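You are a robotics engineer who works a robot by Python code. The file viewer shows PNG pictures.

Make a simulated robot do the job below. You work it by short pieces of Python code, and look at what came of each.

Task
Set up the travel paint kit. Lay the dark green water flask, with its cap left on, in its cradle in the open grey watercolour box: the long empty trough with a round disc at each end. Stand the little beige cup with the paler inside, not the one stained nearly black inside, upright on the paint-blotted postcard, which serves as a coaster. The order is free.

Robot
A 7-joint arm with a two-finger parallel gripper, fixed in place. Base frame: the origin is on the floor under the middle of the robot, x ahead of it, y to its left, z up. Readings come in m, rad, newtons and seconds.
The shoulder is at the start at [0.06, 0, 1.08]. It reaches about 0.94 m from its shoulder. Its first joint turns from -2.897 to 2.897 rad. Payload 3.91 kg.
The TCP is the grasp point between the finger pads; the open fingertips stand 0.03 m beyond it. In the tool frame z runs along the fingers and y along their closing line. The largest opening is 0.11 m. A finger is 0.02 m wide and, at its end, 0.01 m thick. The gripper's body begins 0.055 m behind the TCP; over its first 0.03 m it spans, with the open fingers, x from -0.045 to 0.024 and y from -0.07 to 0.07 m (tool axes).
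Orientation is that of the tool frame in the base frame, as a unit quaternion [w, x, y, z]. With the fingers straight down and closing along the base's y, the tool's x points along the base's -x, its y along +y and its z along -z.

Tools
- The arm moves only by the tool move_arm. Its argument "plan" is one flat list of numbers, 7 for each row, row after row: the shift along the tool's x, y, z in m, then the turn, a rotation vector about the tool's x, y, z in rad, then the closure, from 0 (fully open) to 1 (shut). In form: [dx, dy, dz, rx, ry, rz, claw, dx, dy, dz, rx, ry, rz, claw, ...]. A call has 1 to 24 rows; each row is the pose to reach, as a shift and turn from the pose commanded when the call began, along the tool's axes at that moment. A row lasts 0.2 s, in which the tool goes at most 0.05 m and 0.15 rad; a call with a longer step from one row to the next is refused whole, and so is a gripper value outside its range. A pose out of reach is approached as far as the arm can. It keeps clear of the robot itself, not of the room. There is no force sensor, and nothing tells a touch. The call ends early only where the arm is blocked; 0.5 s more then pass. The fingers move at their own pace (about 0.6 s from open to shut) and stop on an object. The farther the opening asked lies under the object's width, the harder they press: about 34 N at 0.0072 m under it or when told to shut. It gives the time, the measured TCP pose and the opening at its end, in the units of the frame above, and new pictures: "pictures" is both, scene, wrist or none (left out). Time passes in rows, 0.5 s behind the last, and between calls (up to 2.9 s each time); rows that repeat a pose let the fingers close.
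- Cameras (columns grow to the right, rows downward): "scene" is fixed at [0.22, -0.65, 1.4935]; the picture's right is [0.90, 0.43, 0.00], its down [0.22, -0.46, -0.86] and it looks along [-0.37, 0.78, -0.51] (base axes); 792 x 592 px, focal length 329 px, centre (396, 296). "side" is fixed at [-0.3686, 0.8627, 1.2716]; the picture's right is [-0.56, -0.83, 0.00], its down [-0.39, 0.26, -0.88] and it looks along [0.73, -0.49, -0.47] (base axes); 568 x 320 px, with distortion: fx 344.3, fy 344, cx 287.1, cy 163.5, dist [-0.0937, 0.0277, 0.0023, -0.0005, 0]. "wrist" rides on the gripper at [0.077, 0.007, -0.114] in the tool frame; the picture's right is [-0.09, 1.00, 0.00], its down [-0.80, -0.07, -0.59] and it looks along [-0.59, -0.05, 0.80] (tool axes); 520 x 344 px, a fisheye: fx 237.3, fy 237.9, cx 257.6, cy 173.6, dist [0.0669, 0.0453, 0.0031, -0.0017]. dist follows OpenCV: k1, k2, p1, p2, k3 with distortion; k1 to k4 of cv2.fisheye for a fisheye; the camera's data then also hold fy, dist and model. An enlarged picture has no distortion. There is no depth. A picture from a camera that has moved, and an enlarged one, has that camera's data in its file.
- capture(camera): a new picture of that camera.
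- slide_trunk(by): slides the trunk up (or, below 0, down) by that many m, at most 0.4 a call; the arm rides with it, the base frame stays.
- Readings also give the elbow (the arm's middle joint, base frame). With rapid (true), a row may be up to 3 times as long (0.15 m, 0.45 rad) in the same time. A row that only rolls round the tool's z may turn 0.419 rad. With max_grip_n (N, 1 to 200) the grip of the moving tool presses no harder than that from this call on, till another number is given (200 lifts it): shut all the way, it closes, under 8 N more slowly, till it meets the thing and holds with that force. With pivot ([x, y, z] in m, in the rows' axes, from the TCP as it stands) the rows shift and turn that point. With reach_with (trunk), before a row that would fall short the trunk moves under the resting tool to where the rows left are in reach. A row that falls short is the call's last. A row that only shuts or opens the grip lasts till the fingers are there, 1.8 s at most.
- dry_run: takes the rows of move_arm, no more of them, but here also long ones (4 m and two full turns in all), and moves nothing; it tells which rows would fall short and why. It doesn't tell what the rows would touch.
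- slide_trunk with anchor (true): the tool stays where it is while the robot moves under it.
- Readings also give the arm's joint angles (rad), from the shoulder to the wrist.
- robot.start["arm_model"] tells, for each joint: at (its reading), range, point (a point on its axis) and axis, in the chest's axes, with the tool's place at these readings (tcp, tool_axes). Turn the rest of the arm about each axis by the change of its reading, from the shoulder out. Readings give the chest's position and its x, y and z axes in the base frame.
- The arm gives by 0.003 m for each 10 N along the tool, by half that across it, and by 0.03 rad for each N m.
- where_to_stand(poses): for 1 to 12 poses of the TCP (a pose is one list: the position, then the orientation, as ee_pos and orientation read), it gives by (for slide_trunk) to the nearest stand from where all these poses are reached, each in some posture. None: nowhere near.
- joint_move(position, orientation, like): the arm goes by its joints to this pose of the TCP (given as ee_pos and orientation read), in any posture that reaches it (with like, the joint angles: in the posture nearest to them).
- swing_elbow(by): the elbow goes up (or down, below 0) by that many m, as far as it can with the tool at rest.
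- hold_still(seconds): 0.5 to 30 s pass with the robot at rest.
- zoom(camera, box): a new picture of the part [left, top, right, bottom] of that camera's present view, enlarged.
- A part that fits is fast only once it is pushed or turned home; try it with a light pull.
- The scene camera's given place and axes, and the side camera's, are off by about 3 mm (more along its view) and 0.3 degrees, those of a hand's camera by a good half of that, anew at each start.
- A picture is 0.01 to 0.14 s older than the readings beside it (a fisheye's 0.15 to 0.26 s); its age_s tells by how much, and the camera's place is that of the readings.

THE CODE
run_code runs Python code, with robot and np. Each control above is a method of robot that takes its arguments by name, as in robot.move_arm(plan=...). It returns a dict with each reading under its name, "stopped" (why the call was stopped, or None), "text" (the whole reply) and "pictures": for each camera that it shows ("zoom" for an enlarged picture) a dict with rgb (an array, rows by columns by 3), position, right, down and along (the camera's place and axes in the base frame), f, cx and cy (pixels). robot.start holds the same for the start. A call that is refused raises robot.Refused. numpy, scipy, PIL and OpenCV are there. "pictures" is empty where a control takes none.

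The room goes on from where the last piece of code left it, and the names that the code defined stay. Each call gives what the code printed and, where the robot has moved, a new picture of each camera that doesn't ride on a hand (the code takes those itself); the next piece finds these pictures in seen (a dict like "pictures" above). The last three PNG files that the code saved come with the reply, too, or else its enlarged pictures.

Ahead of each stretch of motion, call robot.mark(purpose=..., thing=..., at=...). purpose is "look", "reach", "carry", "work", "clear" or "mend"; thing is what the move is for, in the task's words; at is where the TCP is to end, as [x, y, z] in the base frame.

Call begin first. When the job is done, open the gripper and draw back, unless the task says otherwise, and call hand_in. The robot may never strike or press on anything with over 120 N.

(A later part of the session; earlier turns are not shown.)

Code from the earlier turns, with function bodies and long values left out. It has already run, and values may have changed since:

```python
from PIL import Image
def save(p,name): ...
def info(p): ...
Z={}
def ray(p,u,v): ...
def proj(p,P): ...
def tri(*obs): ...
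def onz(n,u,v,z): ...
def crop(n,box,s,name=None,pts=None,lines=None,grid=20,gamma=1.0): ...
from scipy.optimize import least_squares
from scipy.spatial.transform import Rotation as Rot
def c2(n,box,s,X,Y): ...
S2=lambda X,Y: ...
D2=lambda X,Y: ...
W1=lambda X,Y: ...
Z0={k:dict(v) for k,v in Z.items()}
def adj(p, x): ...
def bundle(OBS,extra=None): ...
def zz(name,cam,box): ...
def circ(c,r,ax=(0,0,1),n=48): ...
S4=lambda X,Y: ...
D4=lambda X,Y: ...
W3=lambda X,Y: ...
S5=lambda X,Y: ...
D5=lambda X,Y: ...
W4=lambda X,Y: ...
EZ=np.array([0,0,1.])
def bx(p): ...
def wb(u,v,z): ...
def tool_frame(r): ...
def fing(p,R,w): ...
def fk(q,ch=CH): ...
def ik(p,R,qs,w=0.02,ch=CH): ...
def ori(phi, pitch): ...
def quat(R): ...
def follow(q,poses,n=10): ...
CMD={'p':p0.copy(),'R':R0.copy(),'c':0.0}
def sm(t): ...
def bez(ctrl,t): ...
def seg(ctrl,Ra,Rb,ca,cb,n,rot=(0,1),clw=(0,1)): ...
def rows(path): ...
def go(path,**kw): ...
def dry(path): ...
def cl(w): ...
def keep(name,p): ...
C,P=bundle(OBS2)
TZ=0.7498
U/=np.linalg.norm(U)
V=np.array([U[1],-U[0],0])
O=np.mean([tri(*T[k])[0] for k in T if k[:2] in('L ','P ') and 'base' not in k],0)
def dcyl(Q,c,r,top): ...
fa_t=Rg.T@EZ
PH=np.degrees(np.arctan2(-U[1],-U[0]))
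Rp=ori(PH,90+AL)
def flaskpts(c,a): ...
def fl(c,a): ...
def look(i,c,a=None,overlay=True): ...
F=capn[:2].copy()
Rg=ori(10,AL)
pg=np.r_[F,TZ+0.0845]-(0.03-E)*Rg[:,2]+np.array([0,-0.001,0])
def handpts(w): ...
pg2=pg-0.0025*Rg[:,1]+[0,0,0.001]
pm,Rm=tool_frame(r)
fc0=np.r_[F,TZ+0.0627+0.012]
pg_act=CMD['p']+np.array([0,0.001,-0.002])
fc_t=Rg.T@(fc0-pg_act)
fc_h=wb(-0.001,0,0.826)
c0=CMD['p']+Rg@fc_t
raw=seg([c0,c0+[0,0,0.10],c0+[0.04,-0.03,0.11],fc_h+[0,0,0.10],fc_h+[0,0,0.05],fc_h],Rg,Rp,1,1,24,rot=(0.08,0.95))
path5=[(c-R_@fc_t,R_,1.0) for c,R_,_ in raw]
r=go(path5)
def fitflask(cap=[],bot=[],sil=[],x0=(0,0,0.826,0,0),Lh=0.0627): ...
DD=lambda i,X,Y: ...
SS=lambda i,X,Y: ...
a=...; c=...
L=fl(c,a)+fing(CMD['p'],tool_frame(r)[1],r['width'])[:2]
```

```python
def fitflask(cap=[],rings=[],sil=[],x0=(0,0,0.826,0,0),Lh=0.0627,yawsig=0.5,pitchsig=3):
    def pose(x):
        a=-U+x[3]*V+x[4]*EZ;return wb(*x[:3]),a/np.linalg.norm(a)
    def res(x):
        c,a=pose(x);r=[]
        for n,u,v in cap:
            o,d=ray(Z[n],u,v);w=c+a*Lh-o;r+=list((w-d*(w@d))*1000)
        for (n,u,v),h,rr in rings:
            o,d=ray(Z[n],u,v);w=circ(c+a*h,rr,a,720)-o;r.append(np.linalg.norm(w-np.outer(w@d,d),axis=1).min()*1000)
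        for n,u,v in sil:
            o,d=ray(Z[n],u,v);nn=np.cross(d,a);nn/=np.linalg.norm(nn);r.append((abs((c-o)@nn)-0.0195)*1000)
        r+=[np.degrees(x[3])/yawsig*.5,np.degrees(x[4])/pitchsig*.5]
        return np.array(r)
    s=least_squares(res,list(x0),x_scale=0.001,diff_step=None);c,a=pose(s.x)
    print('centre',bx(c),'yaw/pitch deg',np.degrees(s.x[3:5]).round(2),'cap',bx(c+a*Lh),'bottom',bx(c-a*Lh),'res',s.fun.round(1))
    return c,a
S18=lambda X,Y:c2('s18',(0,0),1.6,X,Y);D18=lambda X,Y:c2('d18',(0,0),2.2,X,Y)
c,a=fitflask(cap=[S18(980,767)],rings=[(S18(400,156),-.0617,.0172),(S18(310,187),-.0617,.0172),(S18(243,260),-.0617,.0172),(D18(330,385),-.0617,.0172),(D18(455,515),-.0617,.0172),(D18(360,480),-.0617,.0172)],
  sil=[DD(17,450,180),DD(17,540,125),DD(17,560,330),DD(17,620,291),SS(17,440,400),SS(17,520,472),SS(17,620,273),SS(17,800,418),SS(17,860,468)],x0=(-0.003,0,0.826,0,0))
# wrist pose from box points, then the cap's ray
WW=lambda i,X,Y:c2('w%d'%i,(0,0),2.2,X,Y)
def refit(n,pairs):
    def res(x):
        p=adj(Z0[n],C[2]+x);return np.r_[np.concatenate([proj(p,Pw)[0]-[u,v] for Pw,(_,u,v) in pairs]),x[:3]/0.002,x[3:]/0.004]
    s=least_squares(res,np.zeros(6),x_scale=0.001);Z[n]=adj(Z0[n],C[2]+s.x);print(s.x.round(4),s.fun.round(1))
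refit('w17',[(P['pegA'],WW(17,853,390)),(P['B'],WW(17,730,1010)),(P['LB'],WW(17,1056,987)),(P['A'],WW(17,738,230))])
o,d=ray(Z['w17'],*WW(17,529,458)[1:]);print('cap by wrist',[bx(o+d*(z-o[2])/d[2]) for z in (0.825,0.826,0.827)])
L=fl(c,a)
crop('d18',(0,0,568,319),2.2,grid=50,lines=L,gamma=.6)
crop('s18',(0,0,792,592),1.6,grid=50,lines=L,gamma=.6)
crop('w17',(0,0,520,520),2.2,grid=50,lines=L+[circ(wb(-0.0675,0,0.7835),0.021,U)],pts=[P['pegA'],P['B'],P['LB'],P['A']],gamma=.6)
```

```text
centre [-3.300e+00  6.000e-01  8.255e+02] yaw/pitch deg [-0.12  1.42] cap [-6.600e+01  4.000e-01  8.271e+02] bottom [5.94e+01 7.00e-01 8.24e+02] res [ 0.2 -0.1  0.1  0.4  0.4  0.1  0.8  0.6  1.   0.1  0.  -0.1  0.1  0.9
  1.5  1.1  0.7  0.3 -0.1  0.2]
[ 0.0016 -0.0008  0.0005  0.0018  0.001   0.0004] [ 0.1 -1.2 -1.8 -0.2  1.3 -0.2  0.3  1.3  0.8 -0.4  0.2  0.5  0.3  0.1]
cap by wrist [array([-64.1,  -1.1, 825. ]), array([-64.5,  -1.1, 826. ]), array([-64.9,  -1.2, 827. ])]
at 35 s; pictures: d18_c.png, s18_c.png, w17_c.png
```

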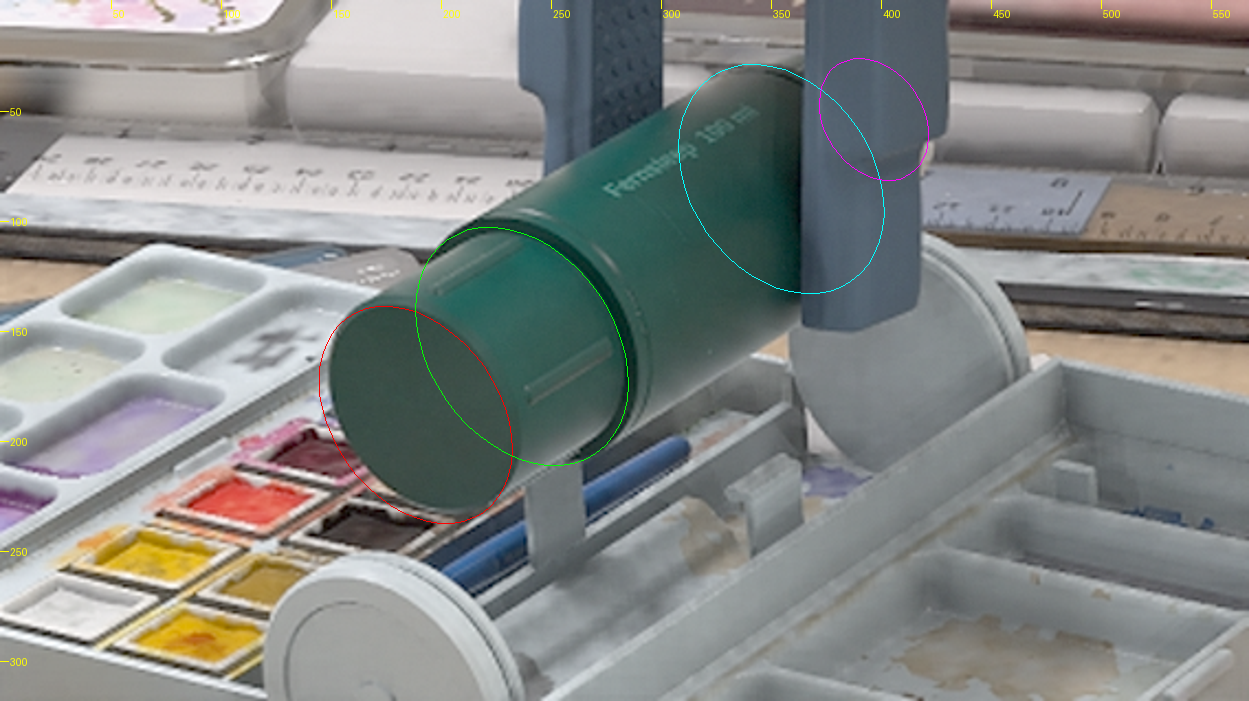

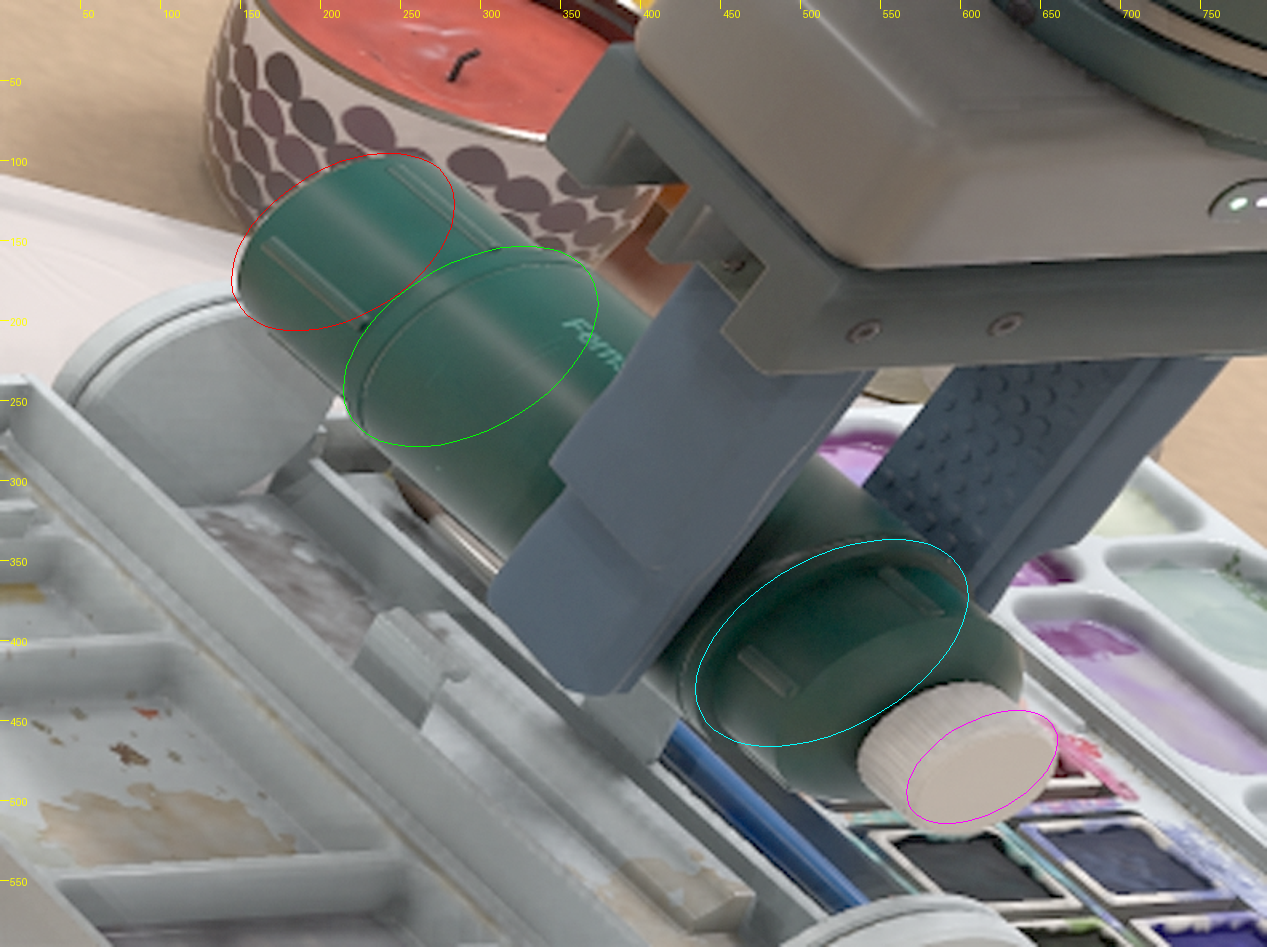

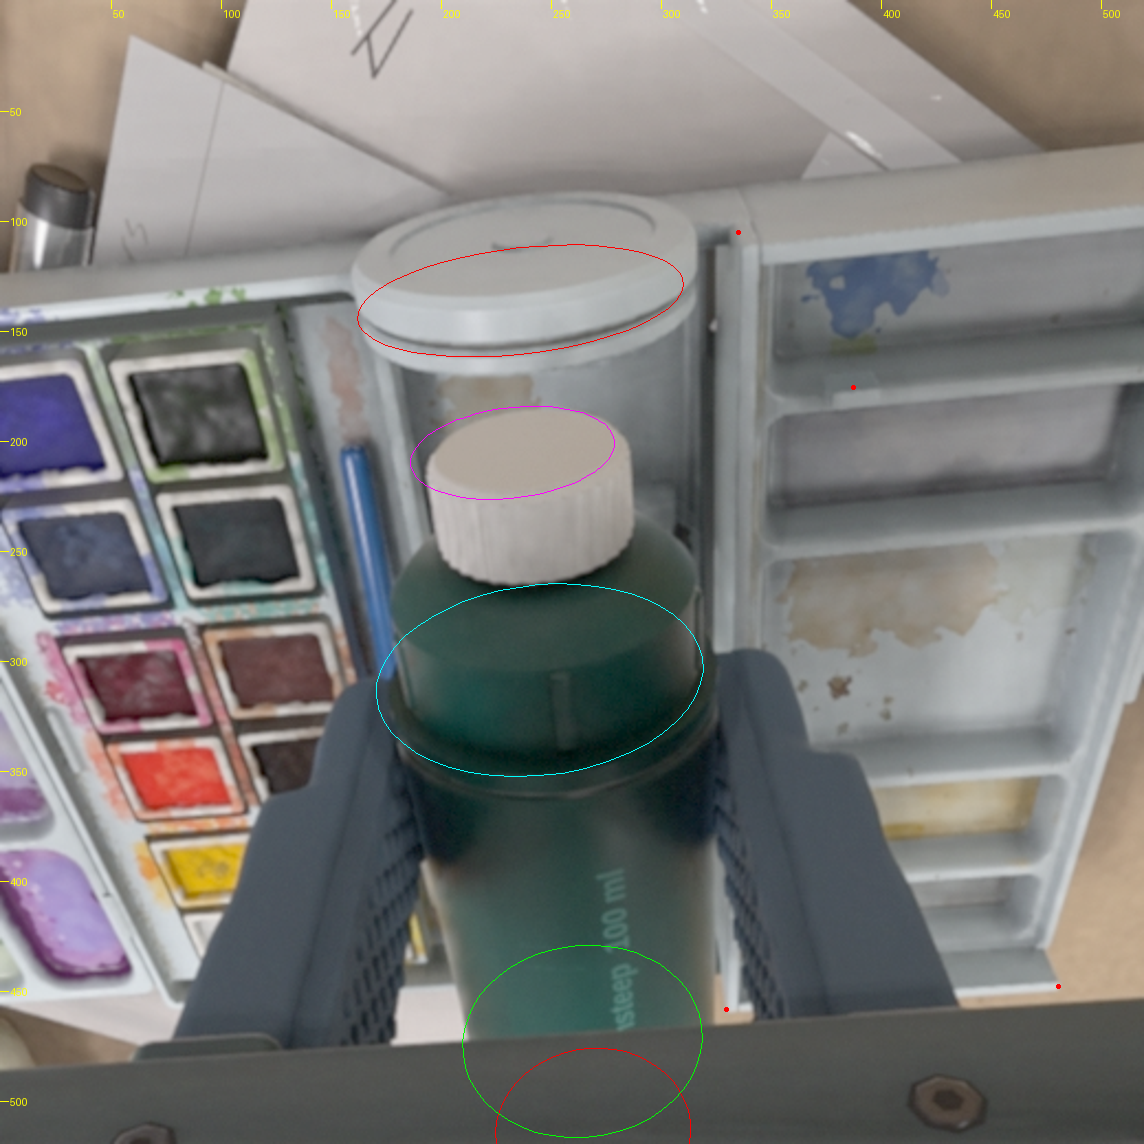

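```python
pa=CMD['p'].copy();pb=pa+0.0019*U+[0,0,-0.0253]
r=go(seg([pa,pa+0.0019*U+[0,0,-0.008],pb+[0,0,0.005],pb],Rp,Rp,1,1,7))
look(19,wb(-0.0012,0,0.8005))
```

```text
stopped None pos [0.6384 0.3947 0.819 ] err mm [ 0.3  0.2 -0. ] rot err [ 0.0012 -0.0012  0.0012] w 0.0379 q [-0.387, 1.3, 0.459, 0.815, -0.342, 1.077, -1.398] t 37.2
at 37 s; pictures: scene, side, w19_c.png, d19_c.png, s19_c.png
```

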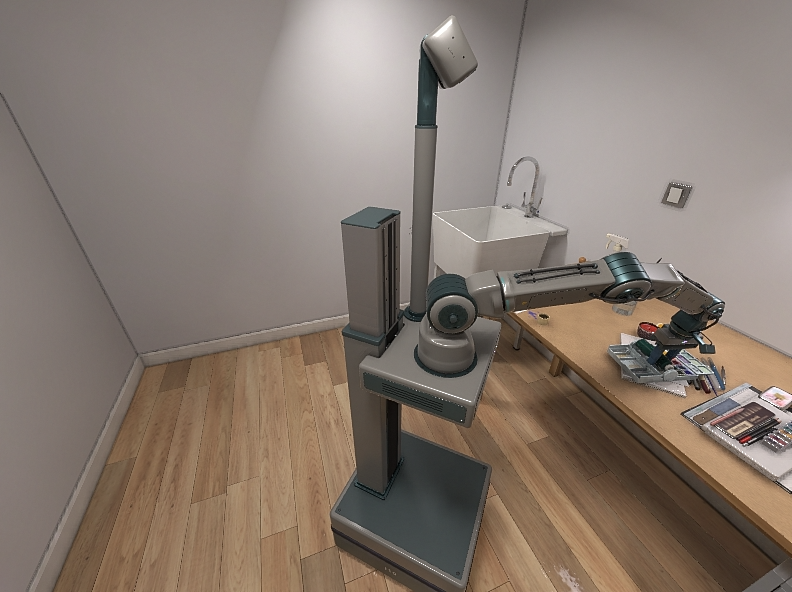

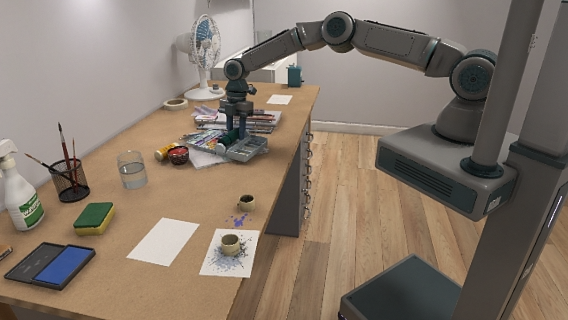

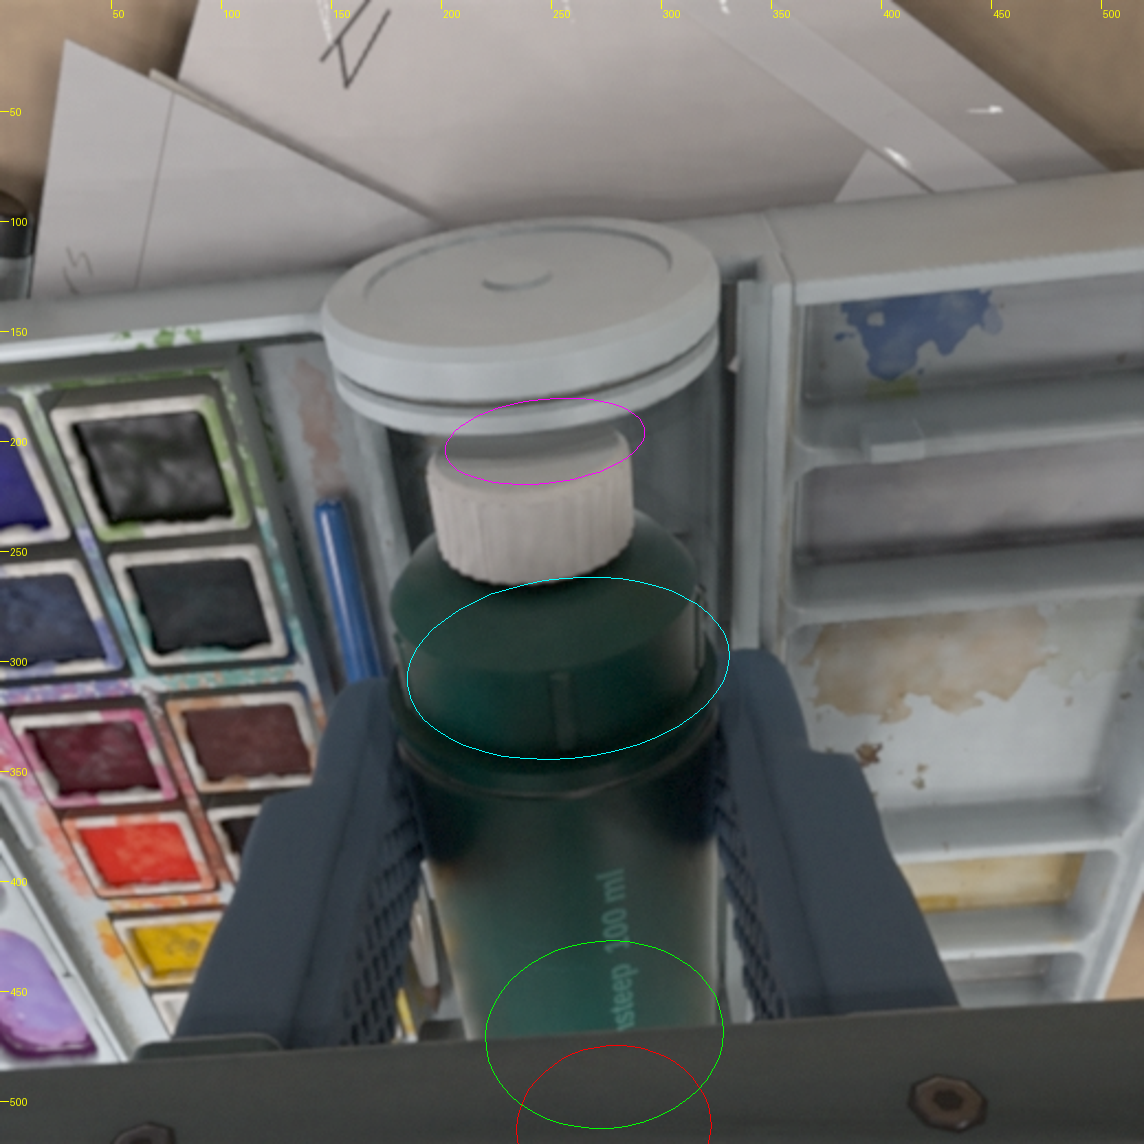

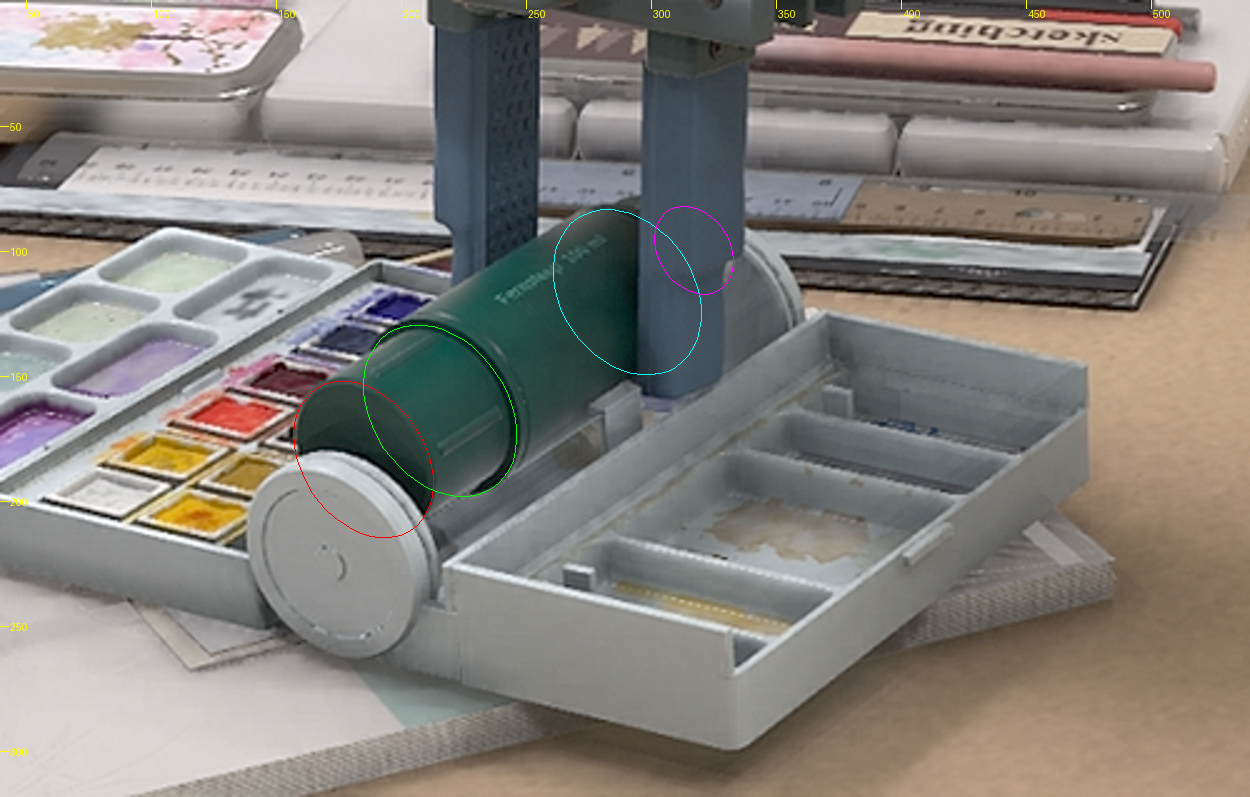

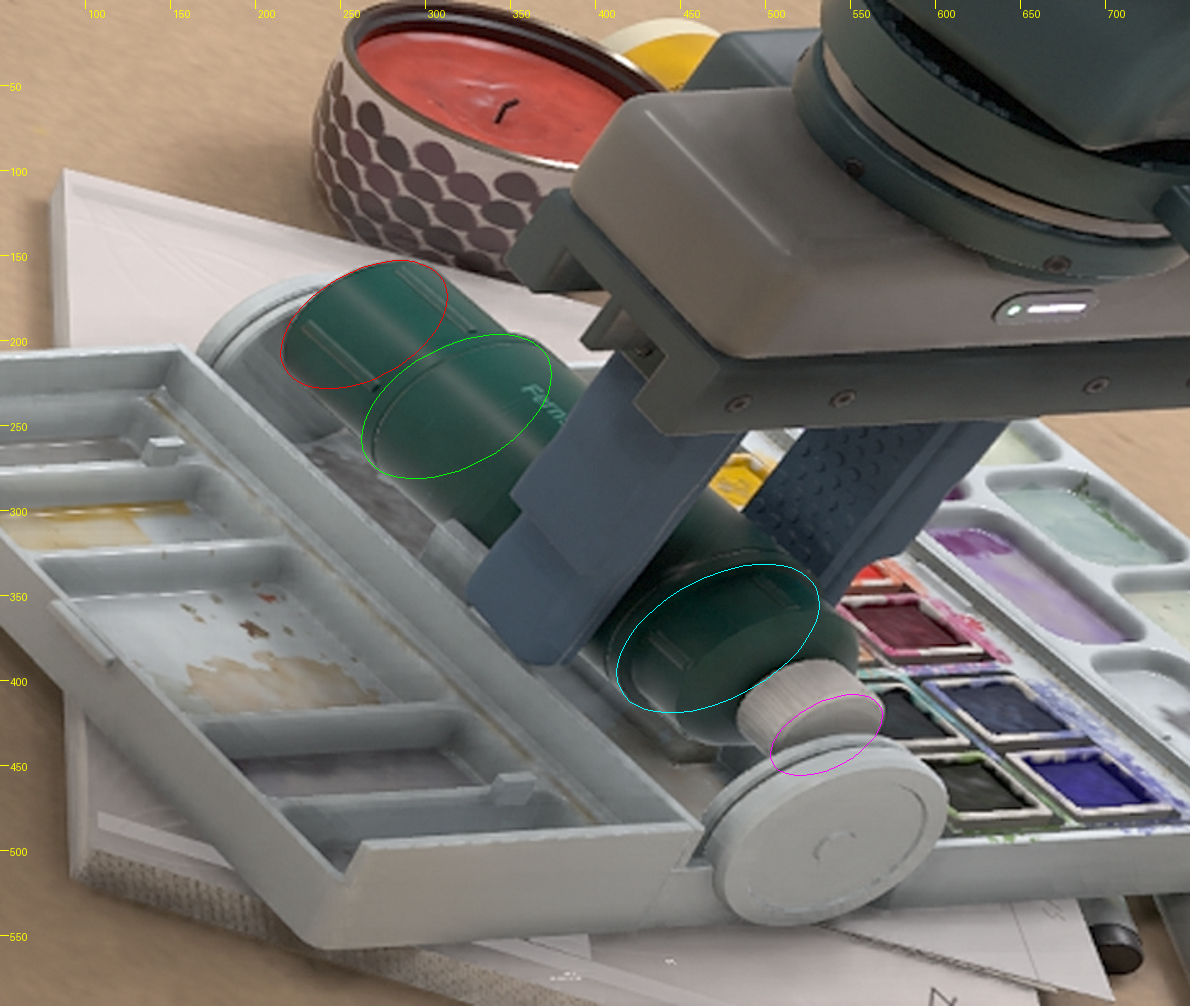

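```python
zz('d20','side',[207,118,255,150]);zz('s20','scene',[632,326,684,372])
def pair(n1,n2,box,s,name,g=.7):
    crop(n1,box,s,name='_a.png',gamma=g,grid=20);crop(n2,box,s,name='_b.png',gamma=g,grid=20)
    A,B=Image.open('_a.png'),Image.open('_b.png');W=Image.new('RGB',(A.width*2,A.height));W.paste(A,(0,0));W.paste(B,(A.width,0));W.save(name)
    import os;os.remove('_a.png');os.remove('_b.png')
pair('d18','d20',(290,150,440,290),4.5,'cmp_d.png')
pair('s18','s20',(200,340,400,540),3.4,'cmp_s.png')
```

```text
at 37 s; pictures: s20.png, cmp_d.png, cmp_s.png
```

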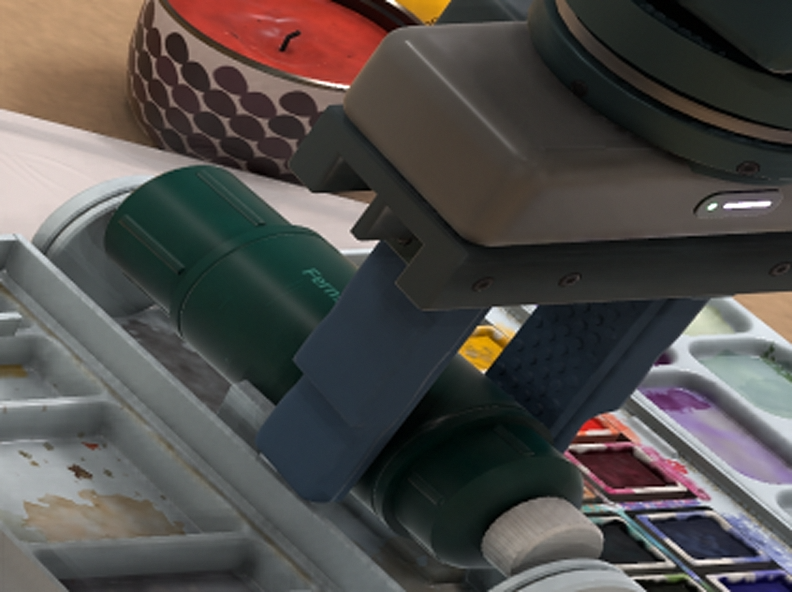

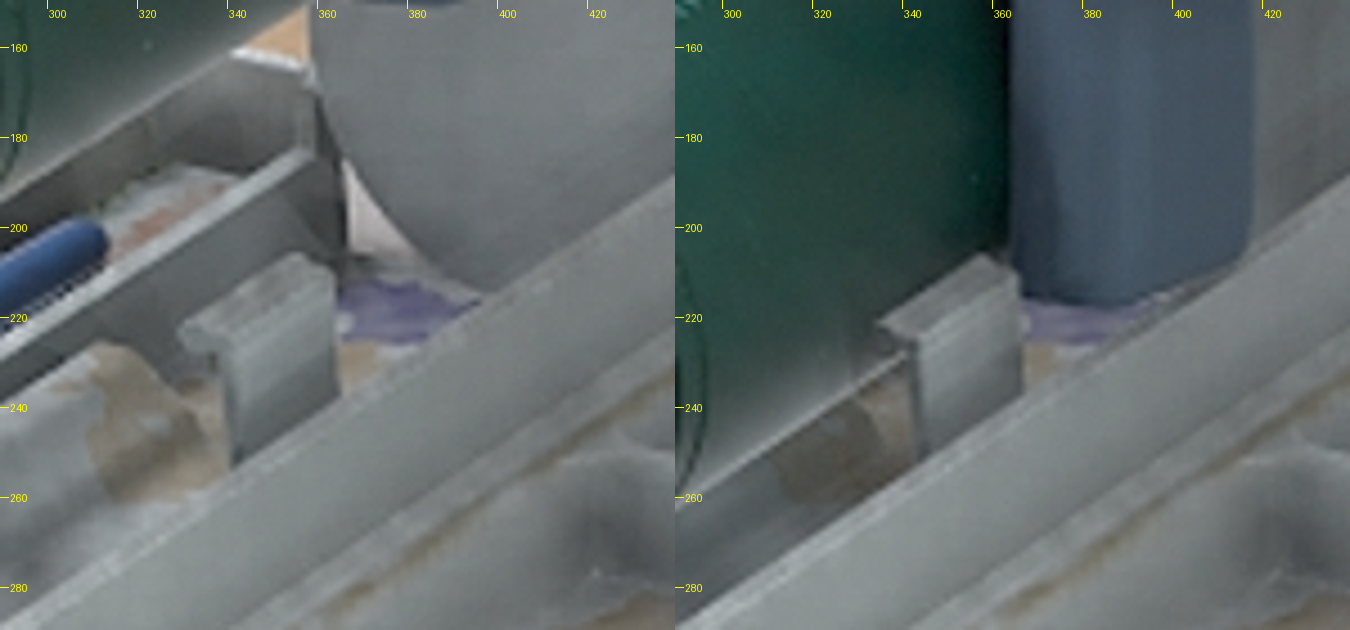

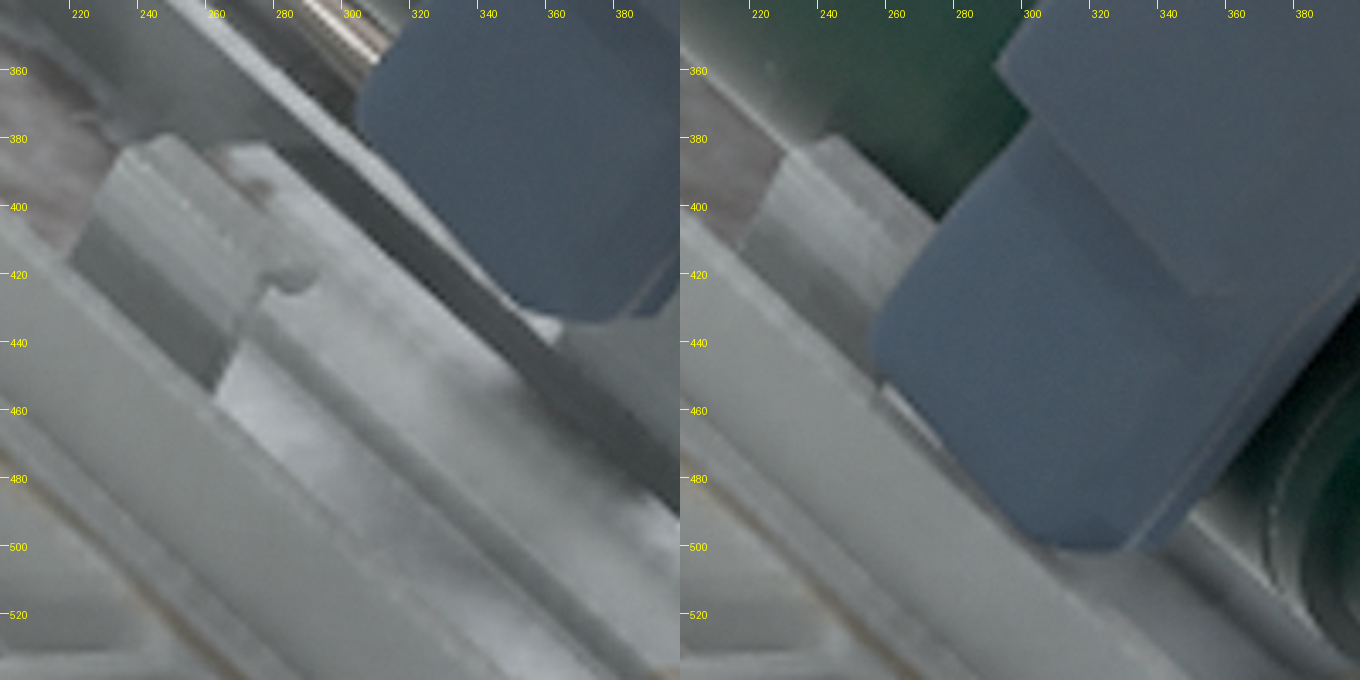

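```python
Rv=ori(PH,90)
pa=CMD['p'].copy()
BIAS=-0.0015*U   # the hand stands this far from where it is told, by the pictures
pt=wb(0,0,0.834+0.03)-BIAS
robot.mark(purpose='clear',thing='dark green water flask',at=[float(a) for a in pt])
w=cl(0.052)
path6=[(pa+[0,0,0.0005],Rp,cl(0.044)),(pa+[0,0,0.001],Rp,w),(pa+[0,0,0.001],Rp,w)]+seg([pa+[0,0,0.001],pa+[0,0,0.035],pt+[0,0,0.002],pt],Rp,Rv,w,w,7,rot=(0.3,1))
r=go(path6)
look(21,wb(-0.0012,0,0.8005))
```

```text
stopped None pos [0.629  0.4157 0.8634] err mm [ 2.7  0.3 -0.6] rot err [ 0.      0.     -0.0018] w 0.0521 q [-0.492, 1.237, 0.387, 0.785, -0.398, 1.175, -1.295] t 40.1
at 40 s; pictures: scene, side, w21_c.png, d21_c.png, s21_c.png
```

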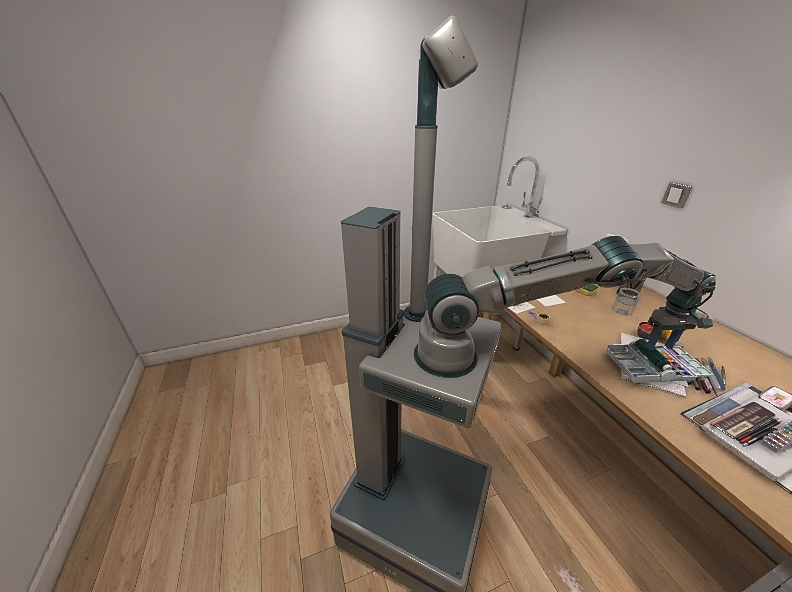

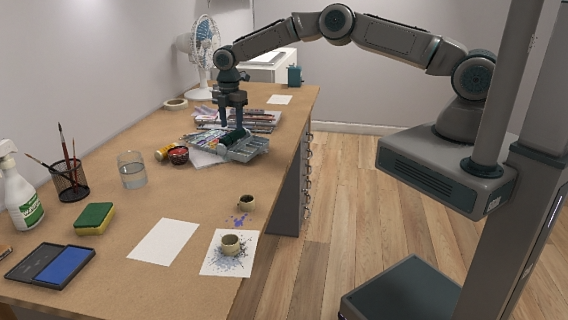

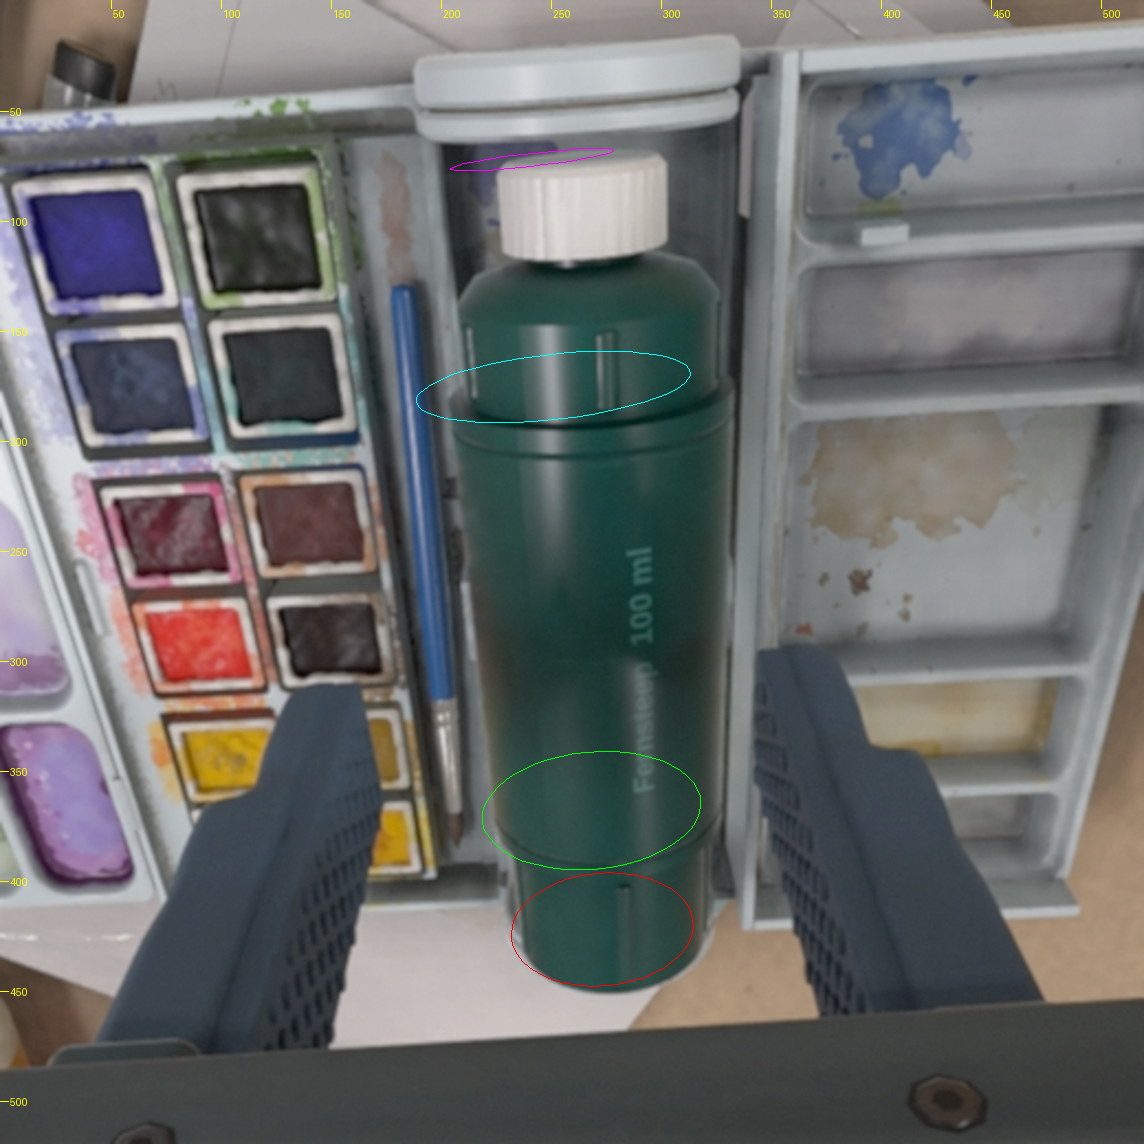

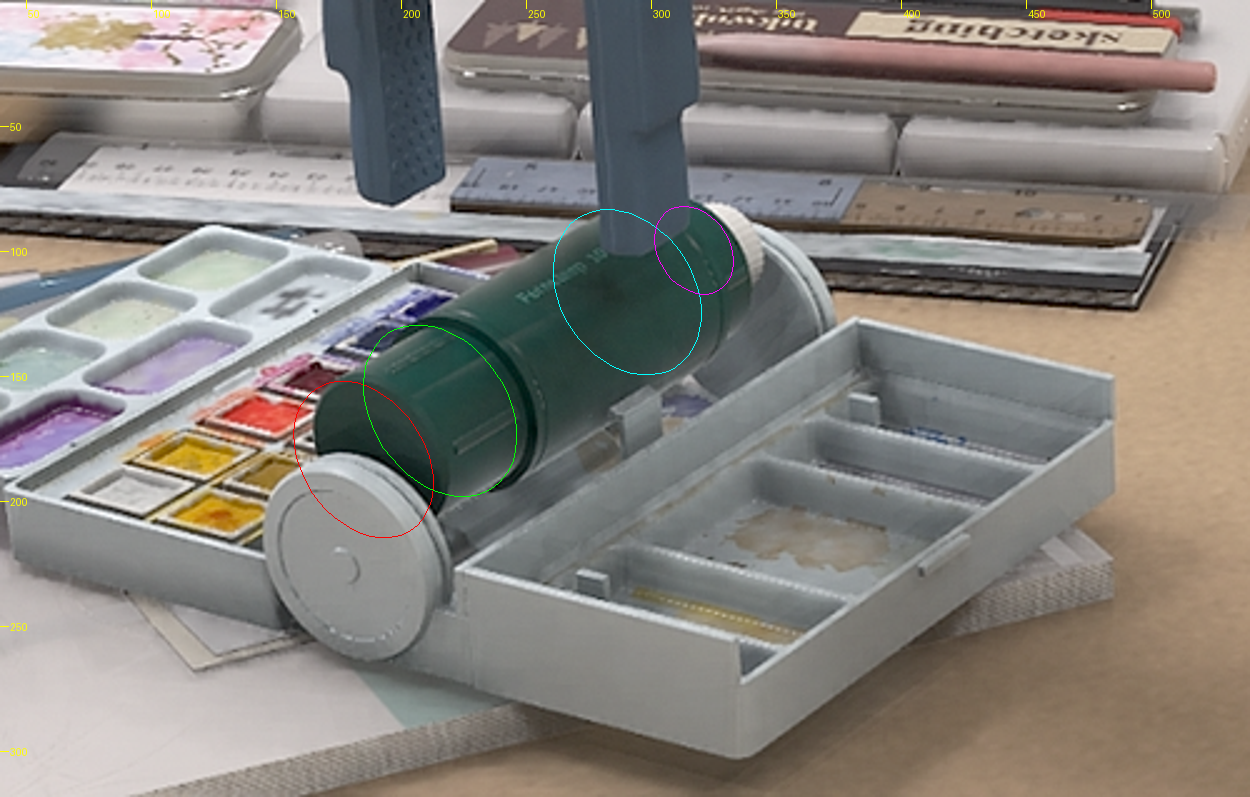

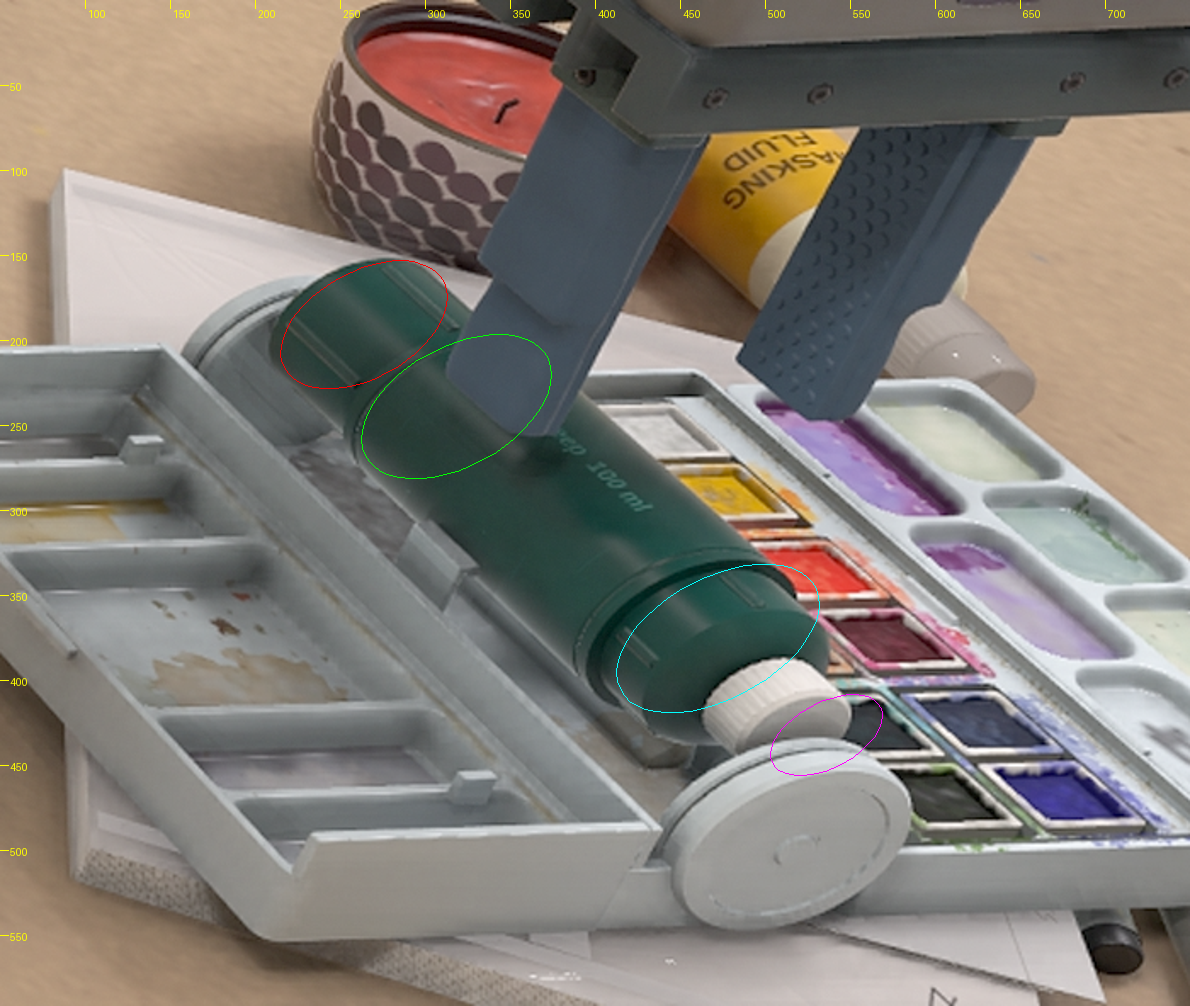

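```python
new={'A':[SS(21,660,829),DD(21,855,318)],'B':[SS(21,162,345),DD(21,463,570)],'LA':[SS(21,315,836),DD(21,1113,376)],'pegA':[SS(21,472,776),DD(21,864,397)],'pegB':[SS(21,142,440),DD(21,593,573)]}
old={'A':[SS(19,702,826),DD(19,820,310)],'B':[SS(19,180,346),DD(19,450,567)],'LA':[SS(19,360,844),DD(19,1087,365)],'pegA':[SS(19,516,777),DD(19,838,390)],'pegB':[SS(19,165,441),DD(19,578,567)]}
An,Ao=[],[]
for k in new:
    a_,e1=tri(*new[k]);b_,e2=tri(*old[k]);print(k,bx(P[k]),bx(b_),bx(a_),e1,e2);An.append(a_);Ao.append(b_)
An,Ao=np.array(An),np.array(Ao)
def rig(Ao,An):
    a,b=Ao[:,:2]-Ao[:,:2].mean(0),An[:,:2]-An[:,:2].mean(0)
    th=np.arctan2((a[:,0]*b[:,1]-a[:,1]*b[:,0]).sum(),(a*b).sum());Rz=Rot.from_rotvec([0,0,th]).as_matrix()
    t=An.mean(0)-Rz@Ao.mean(0);t[2]=0;return Rz,t,th
Rz,t_,th=rig(Ao,An);O0,U0,V0=O.copy(),U.copy(),V.copy()
O=Rz@O0+t_;U=Rz@U0;V=Rz@V0;print('turn deg',np.degrees(th),'shift',(O-O0)@U0,(O-O0)@V0,O)
L=fl(wb(0.0,0,0.801),-U)+fing(CMD['p']+BIAS,tool_frame(r)[1],r['width'])[:2]
crop('d21',(40,0,540,319),2.5,grid=50,lines=L,gamma=.7)
crop('s21',(50,0,750,592),1.7,grid=50,lines=L,gamma=.7)
```

```text
A [-73.2 -27.5 787.2] [-72.9 -27.  787.5] [-73.1 -36.  787.4] [0.1, 0.1] [0.1, 0.1]
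B [ 73.3 -27.6 787.3] [ 73.  -28.3 787.2] [ 73.5 -32.  787.4] [0.0, 0.0] [0.2, 0.2]
LA [-72.9 -95.8 787.8] [-72.4 -96.5 787.7] [ -70.  -104.2  787.8] [0.1, 0.1] [0.2, 0.2]
pegA [-50.6 -44.6 780.5] [-50.7 -44.9 780.3] [-49.5 -52.6 780.3] [0.4, 0.4] [0.0, 0.0]
pegB [ 50.8 -44.5 780.2] [ 50.9 -44.6 780.6] [ 51.9 -49.  780.5] [0.5, 0.5] [0.4, 0.4]
turn deg -1.822839656839122 shift -0.0005473298521045637 -0.00607199268531768 [0.62202481 0.41066053 0.        ]
at 40 s; pictures: d21_c.png, s21_c.png
```

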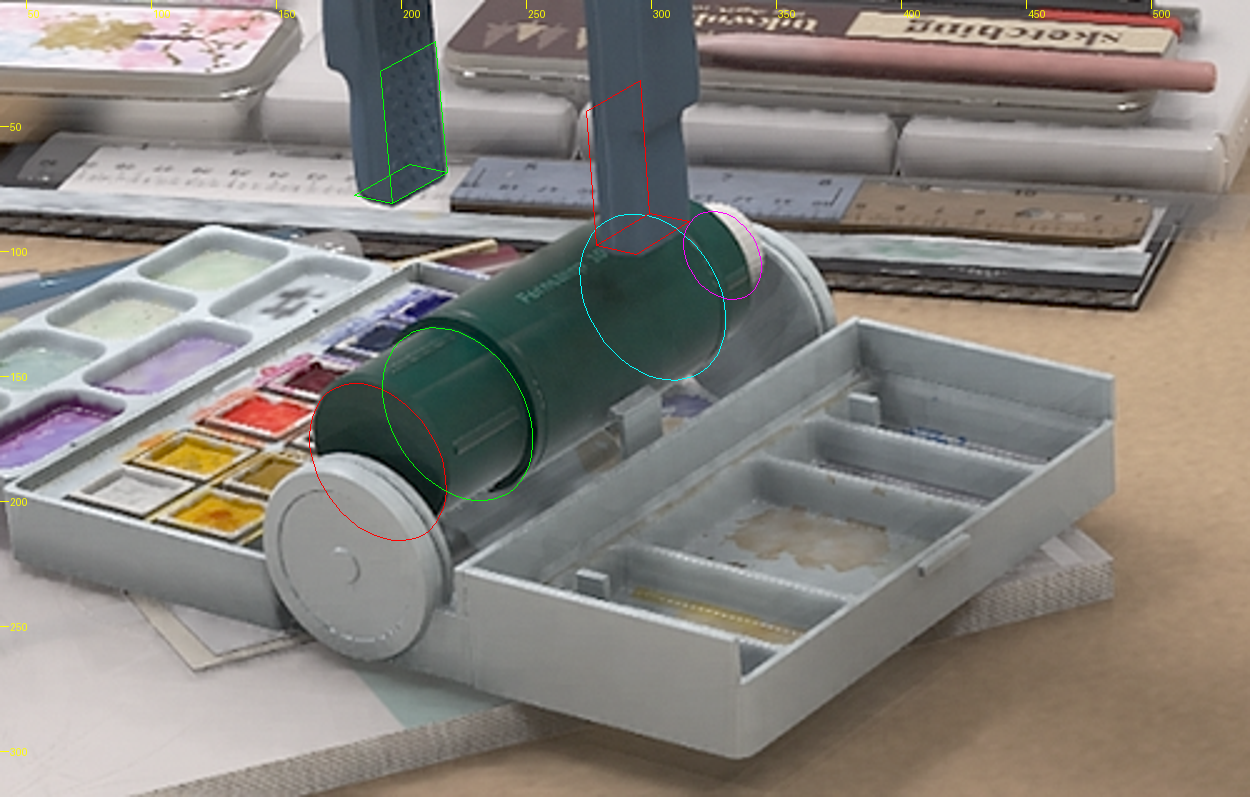

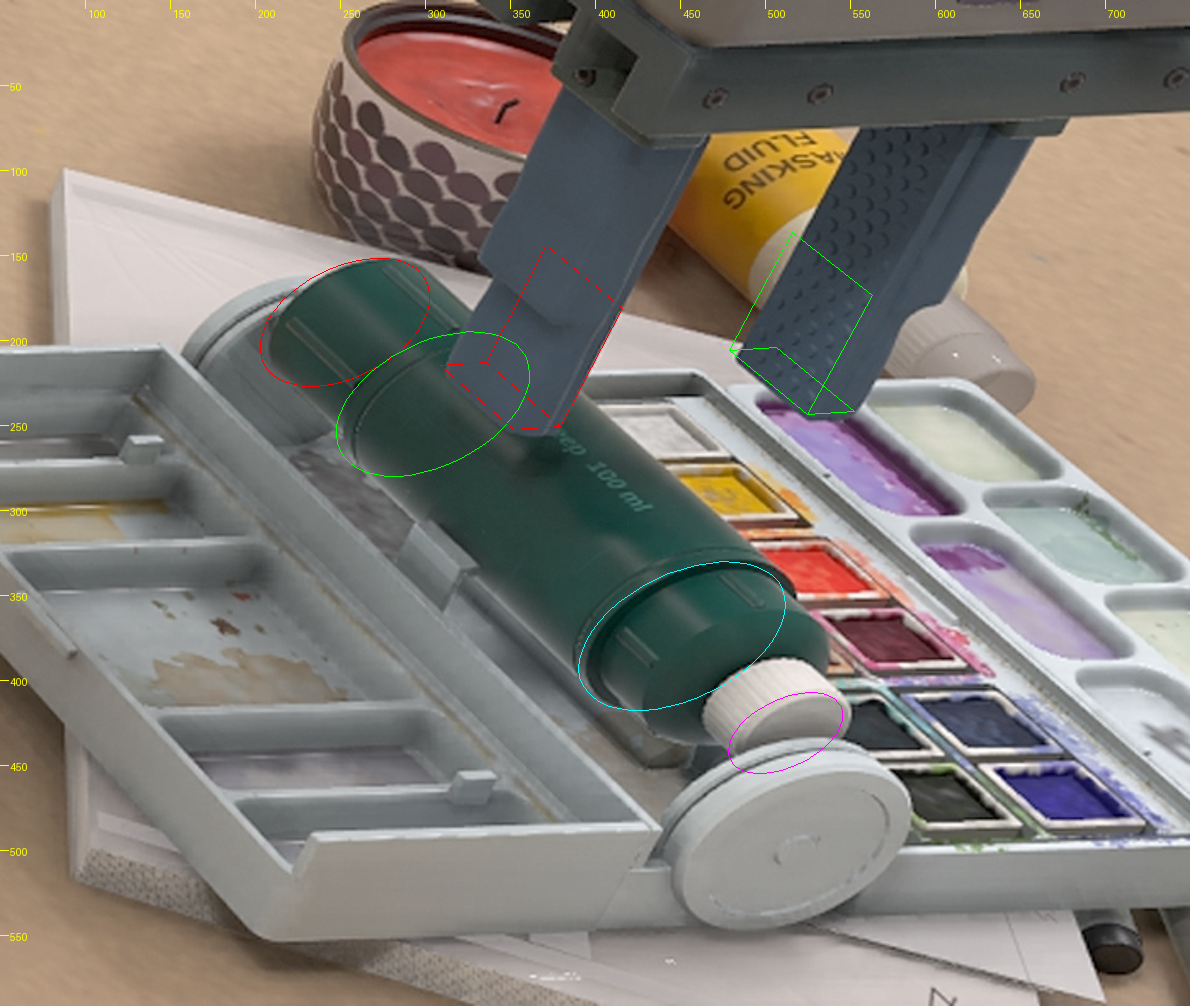

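```python
PH=np.degrees(np.arctan2(-U[1],-U[0]));Rv2=ori(PH,90)
BIAS=-0.002*U+0.0003*V
pa=CMD['p'].copy();p1=wb(-0.0005,0,0.828+0.03)-BIAS;p2=wb(-0.0005,0,0.8028+0.03)-BIAS
robot.mark(purpose='work',thing='dark green water flask',at=[float(a) for a in p2])
path7=seg([pa,p1+[0,0,0.004],p1],Rv,Rv2,1,1,3)+[(p1+(p2-p1)*t,Rv2,1.0) for t in(0.14,0.28,0.42,0.56,0.70,0.83,0.94,1.0)]
r=go(path7)
look(22,wb(-0.001,0,0.7835))
```

```text
stopped None pos [0.6229 0.4121 0.841 ] err mm [1.8 0.2 8.2] rot err [ 0.0048 -0.0076  0.0012] w 0.0 q [-0.489, 1.246, 0.375, 0.834, -0.4, 1.11, -1.257] t 42.5
at 43 s; pictures: scene, side, w22_c.png, d22_c.png, s22_c.png
```

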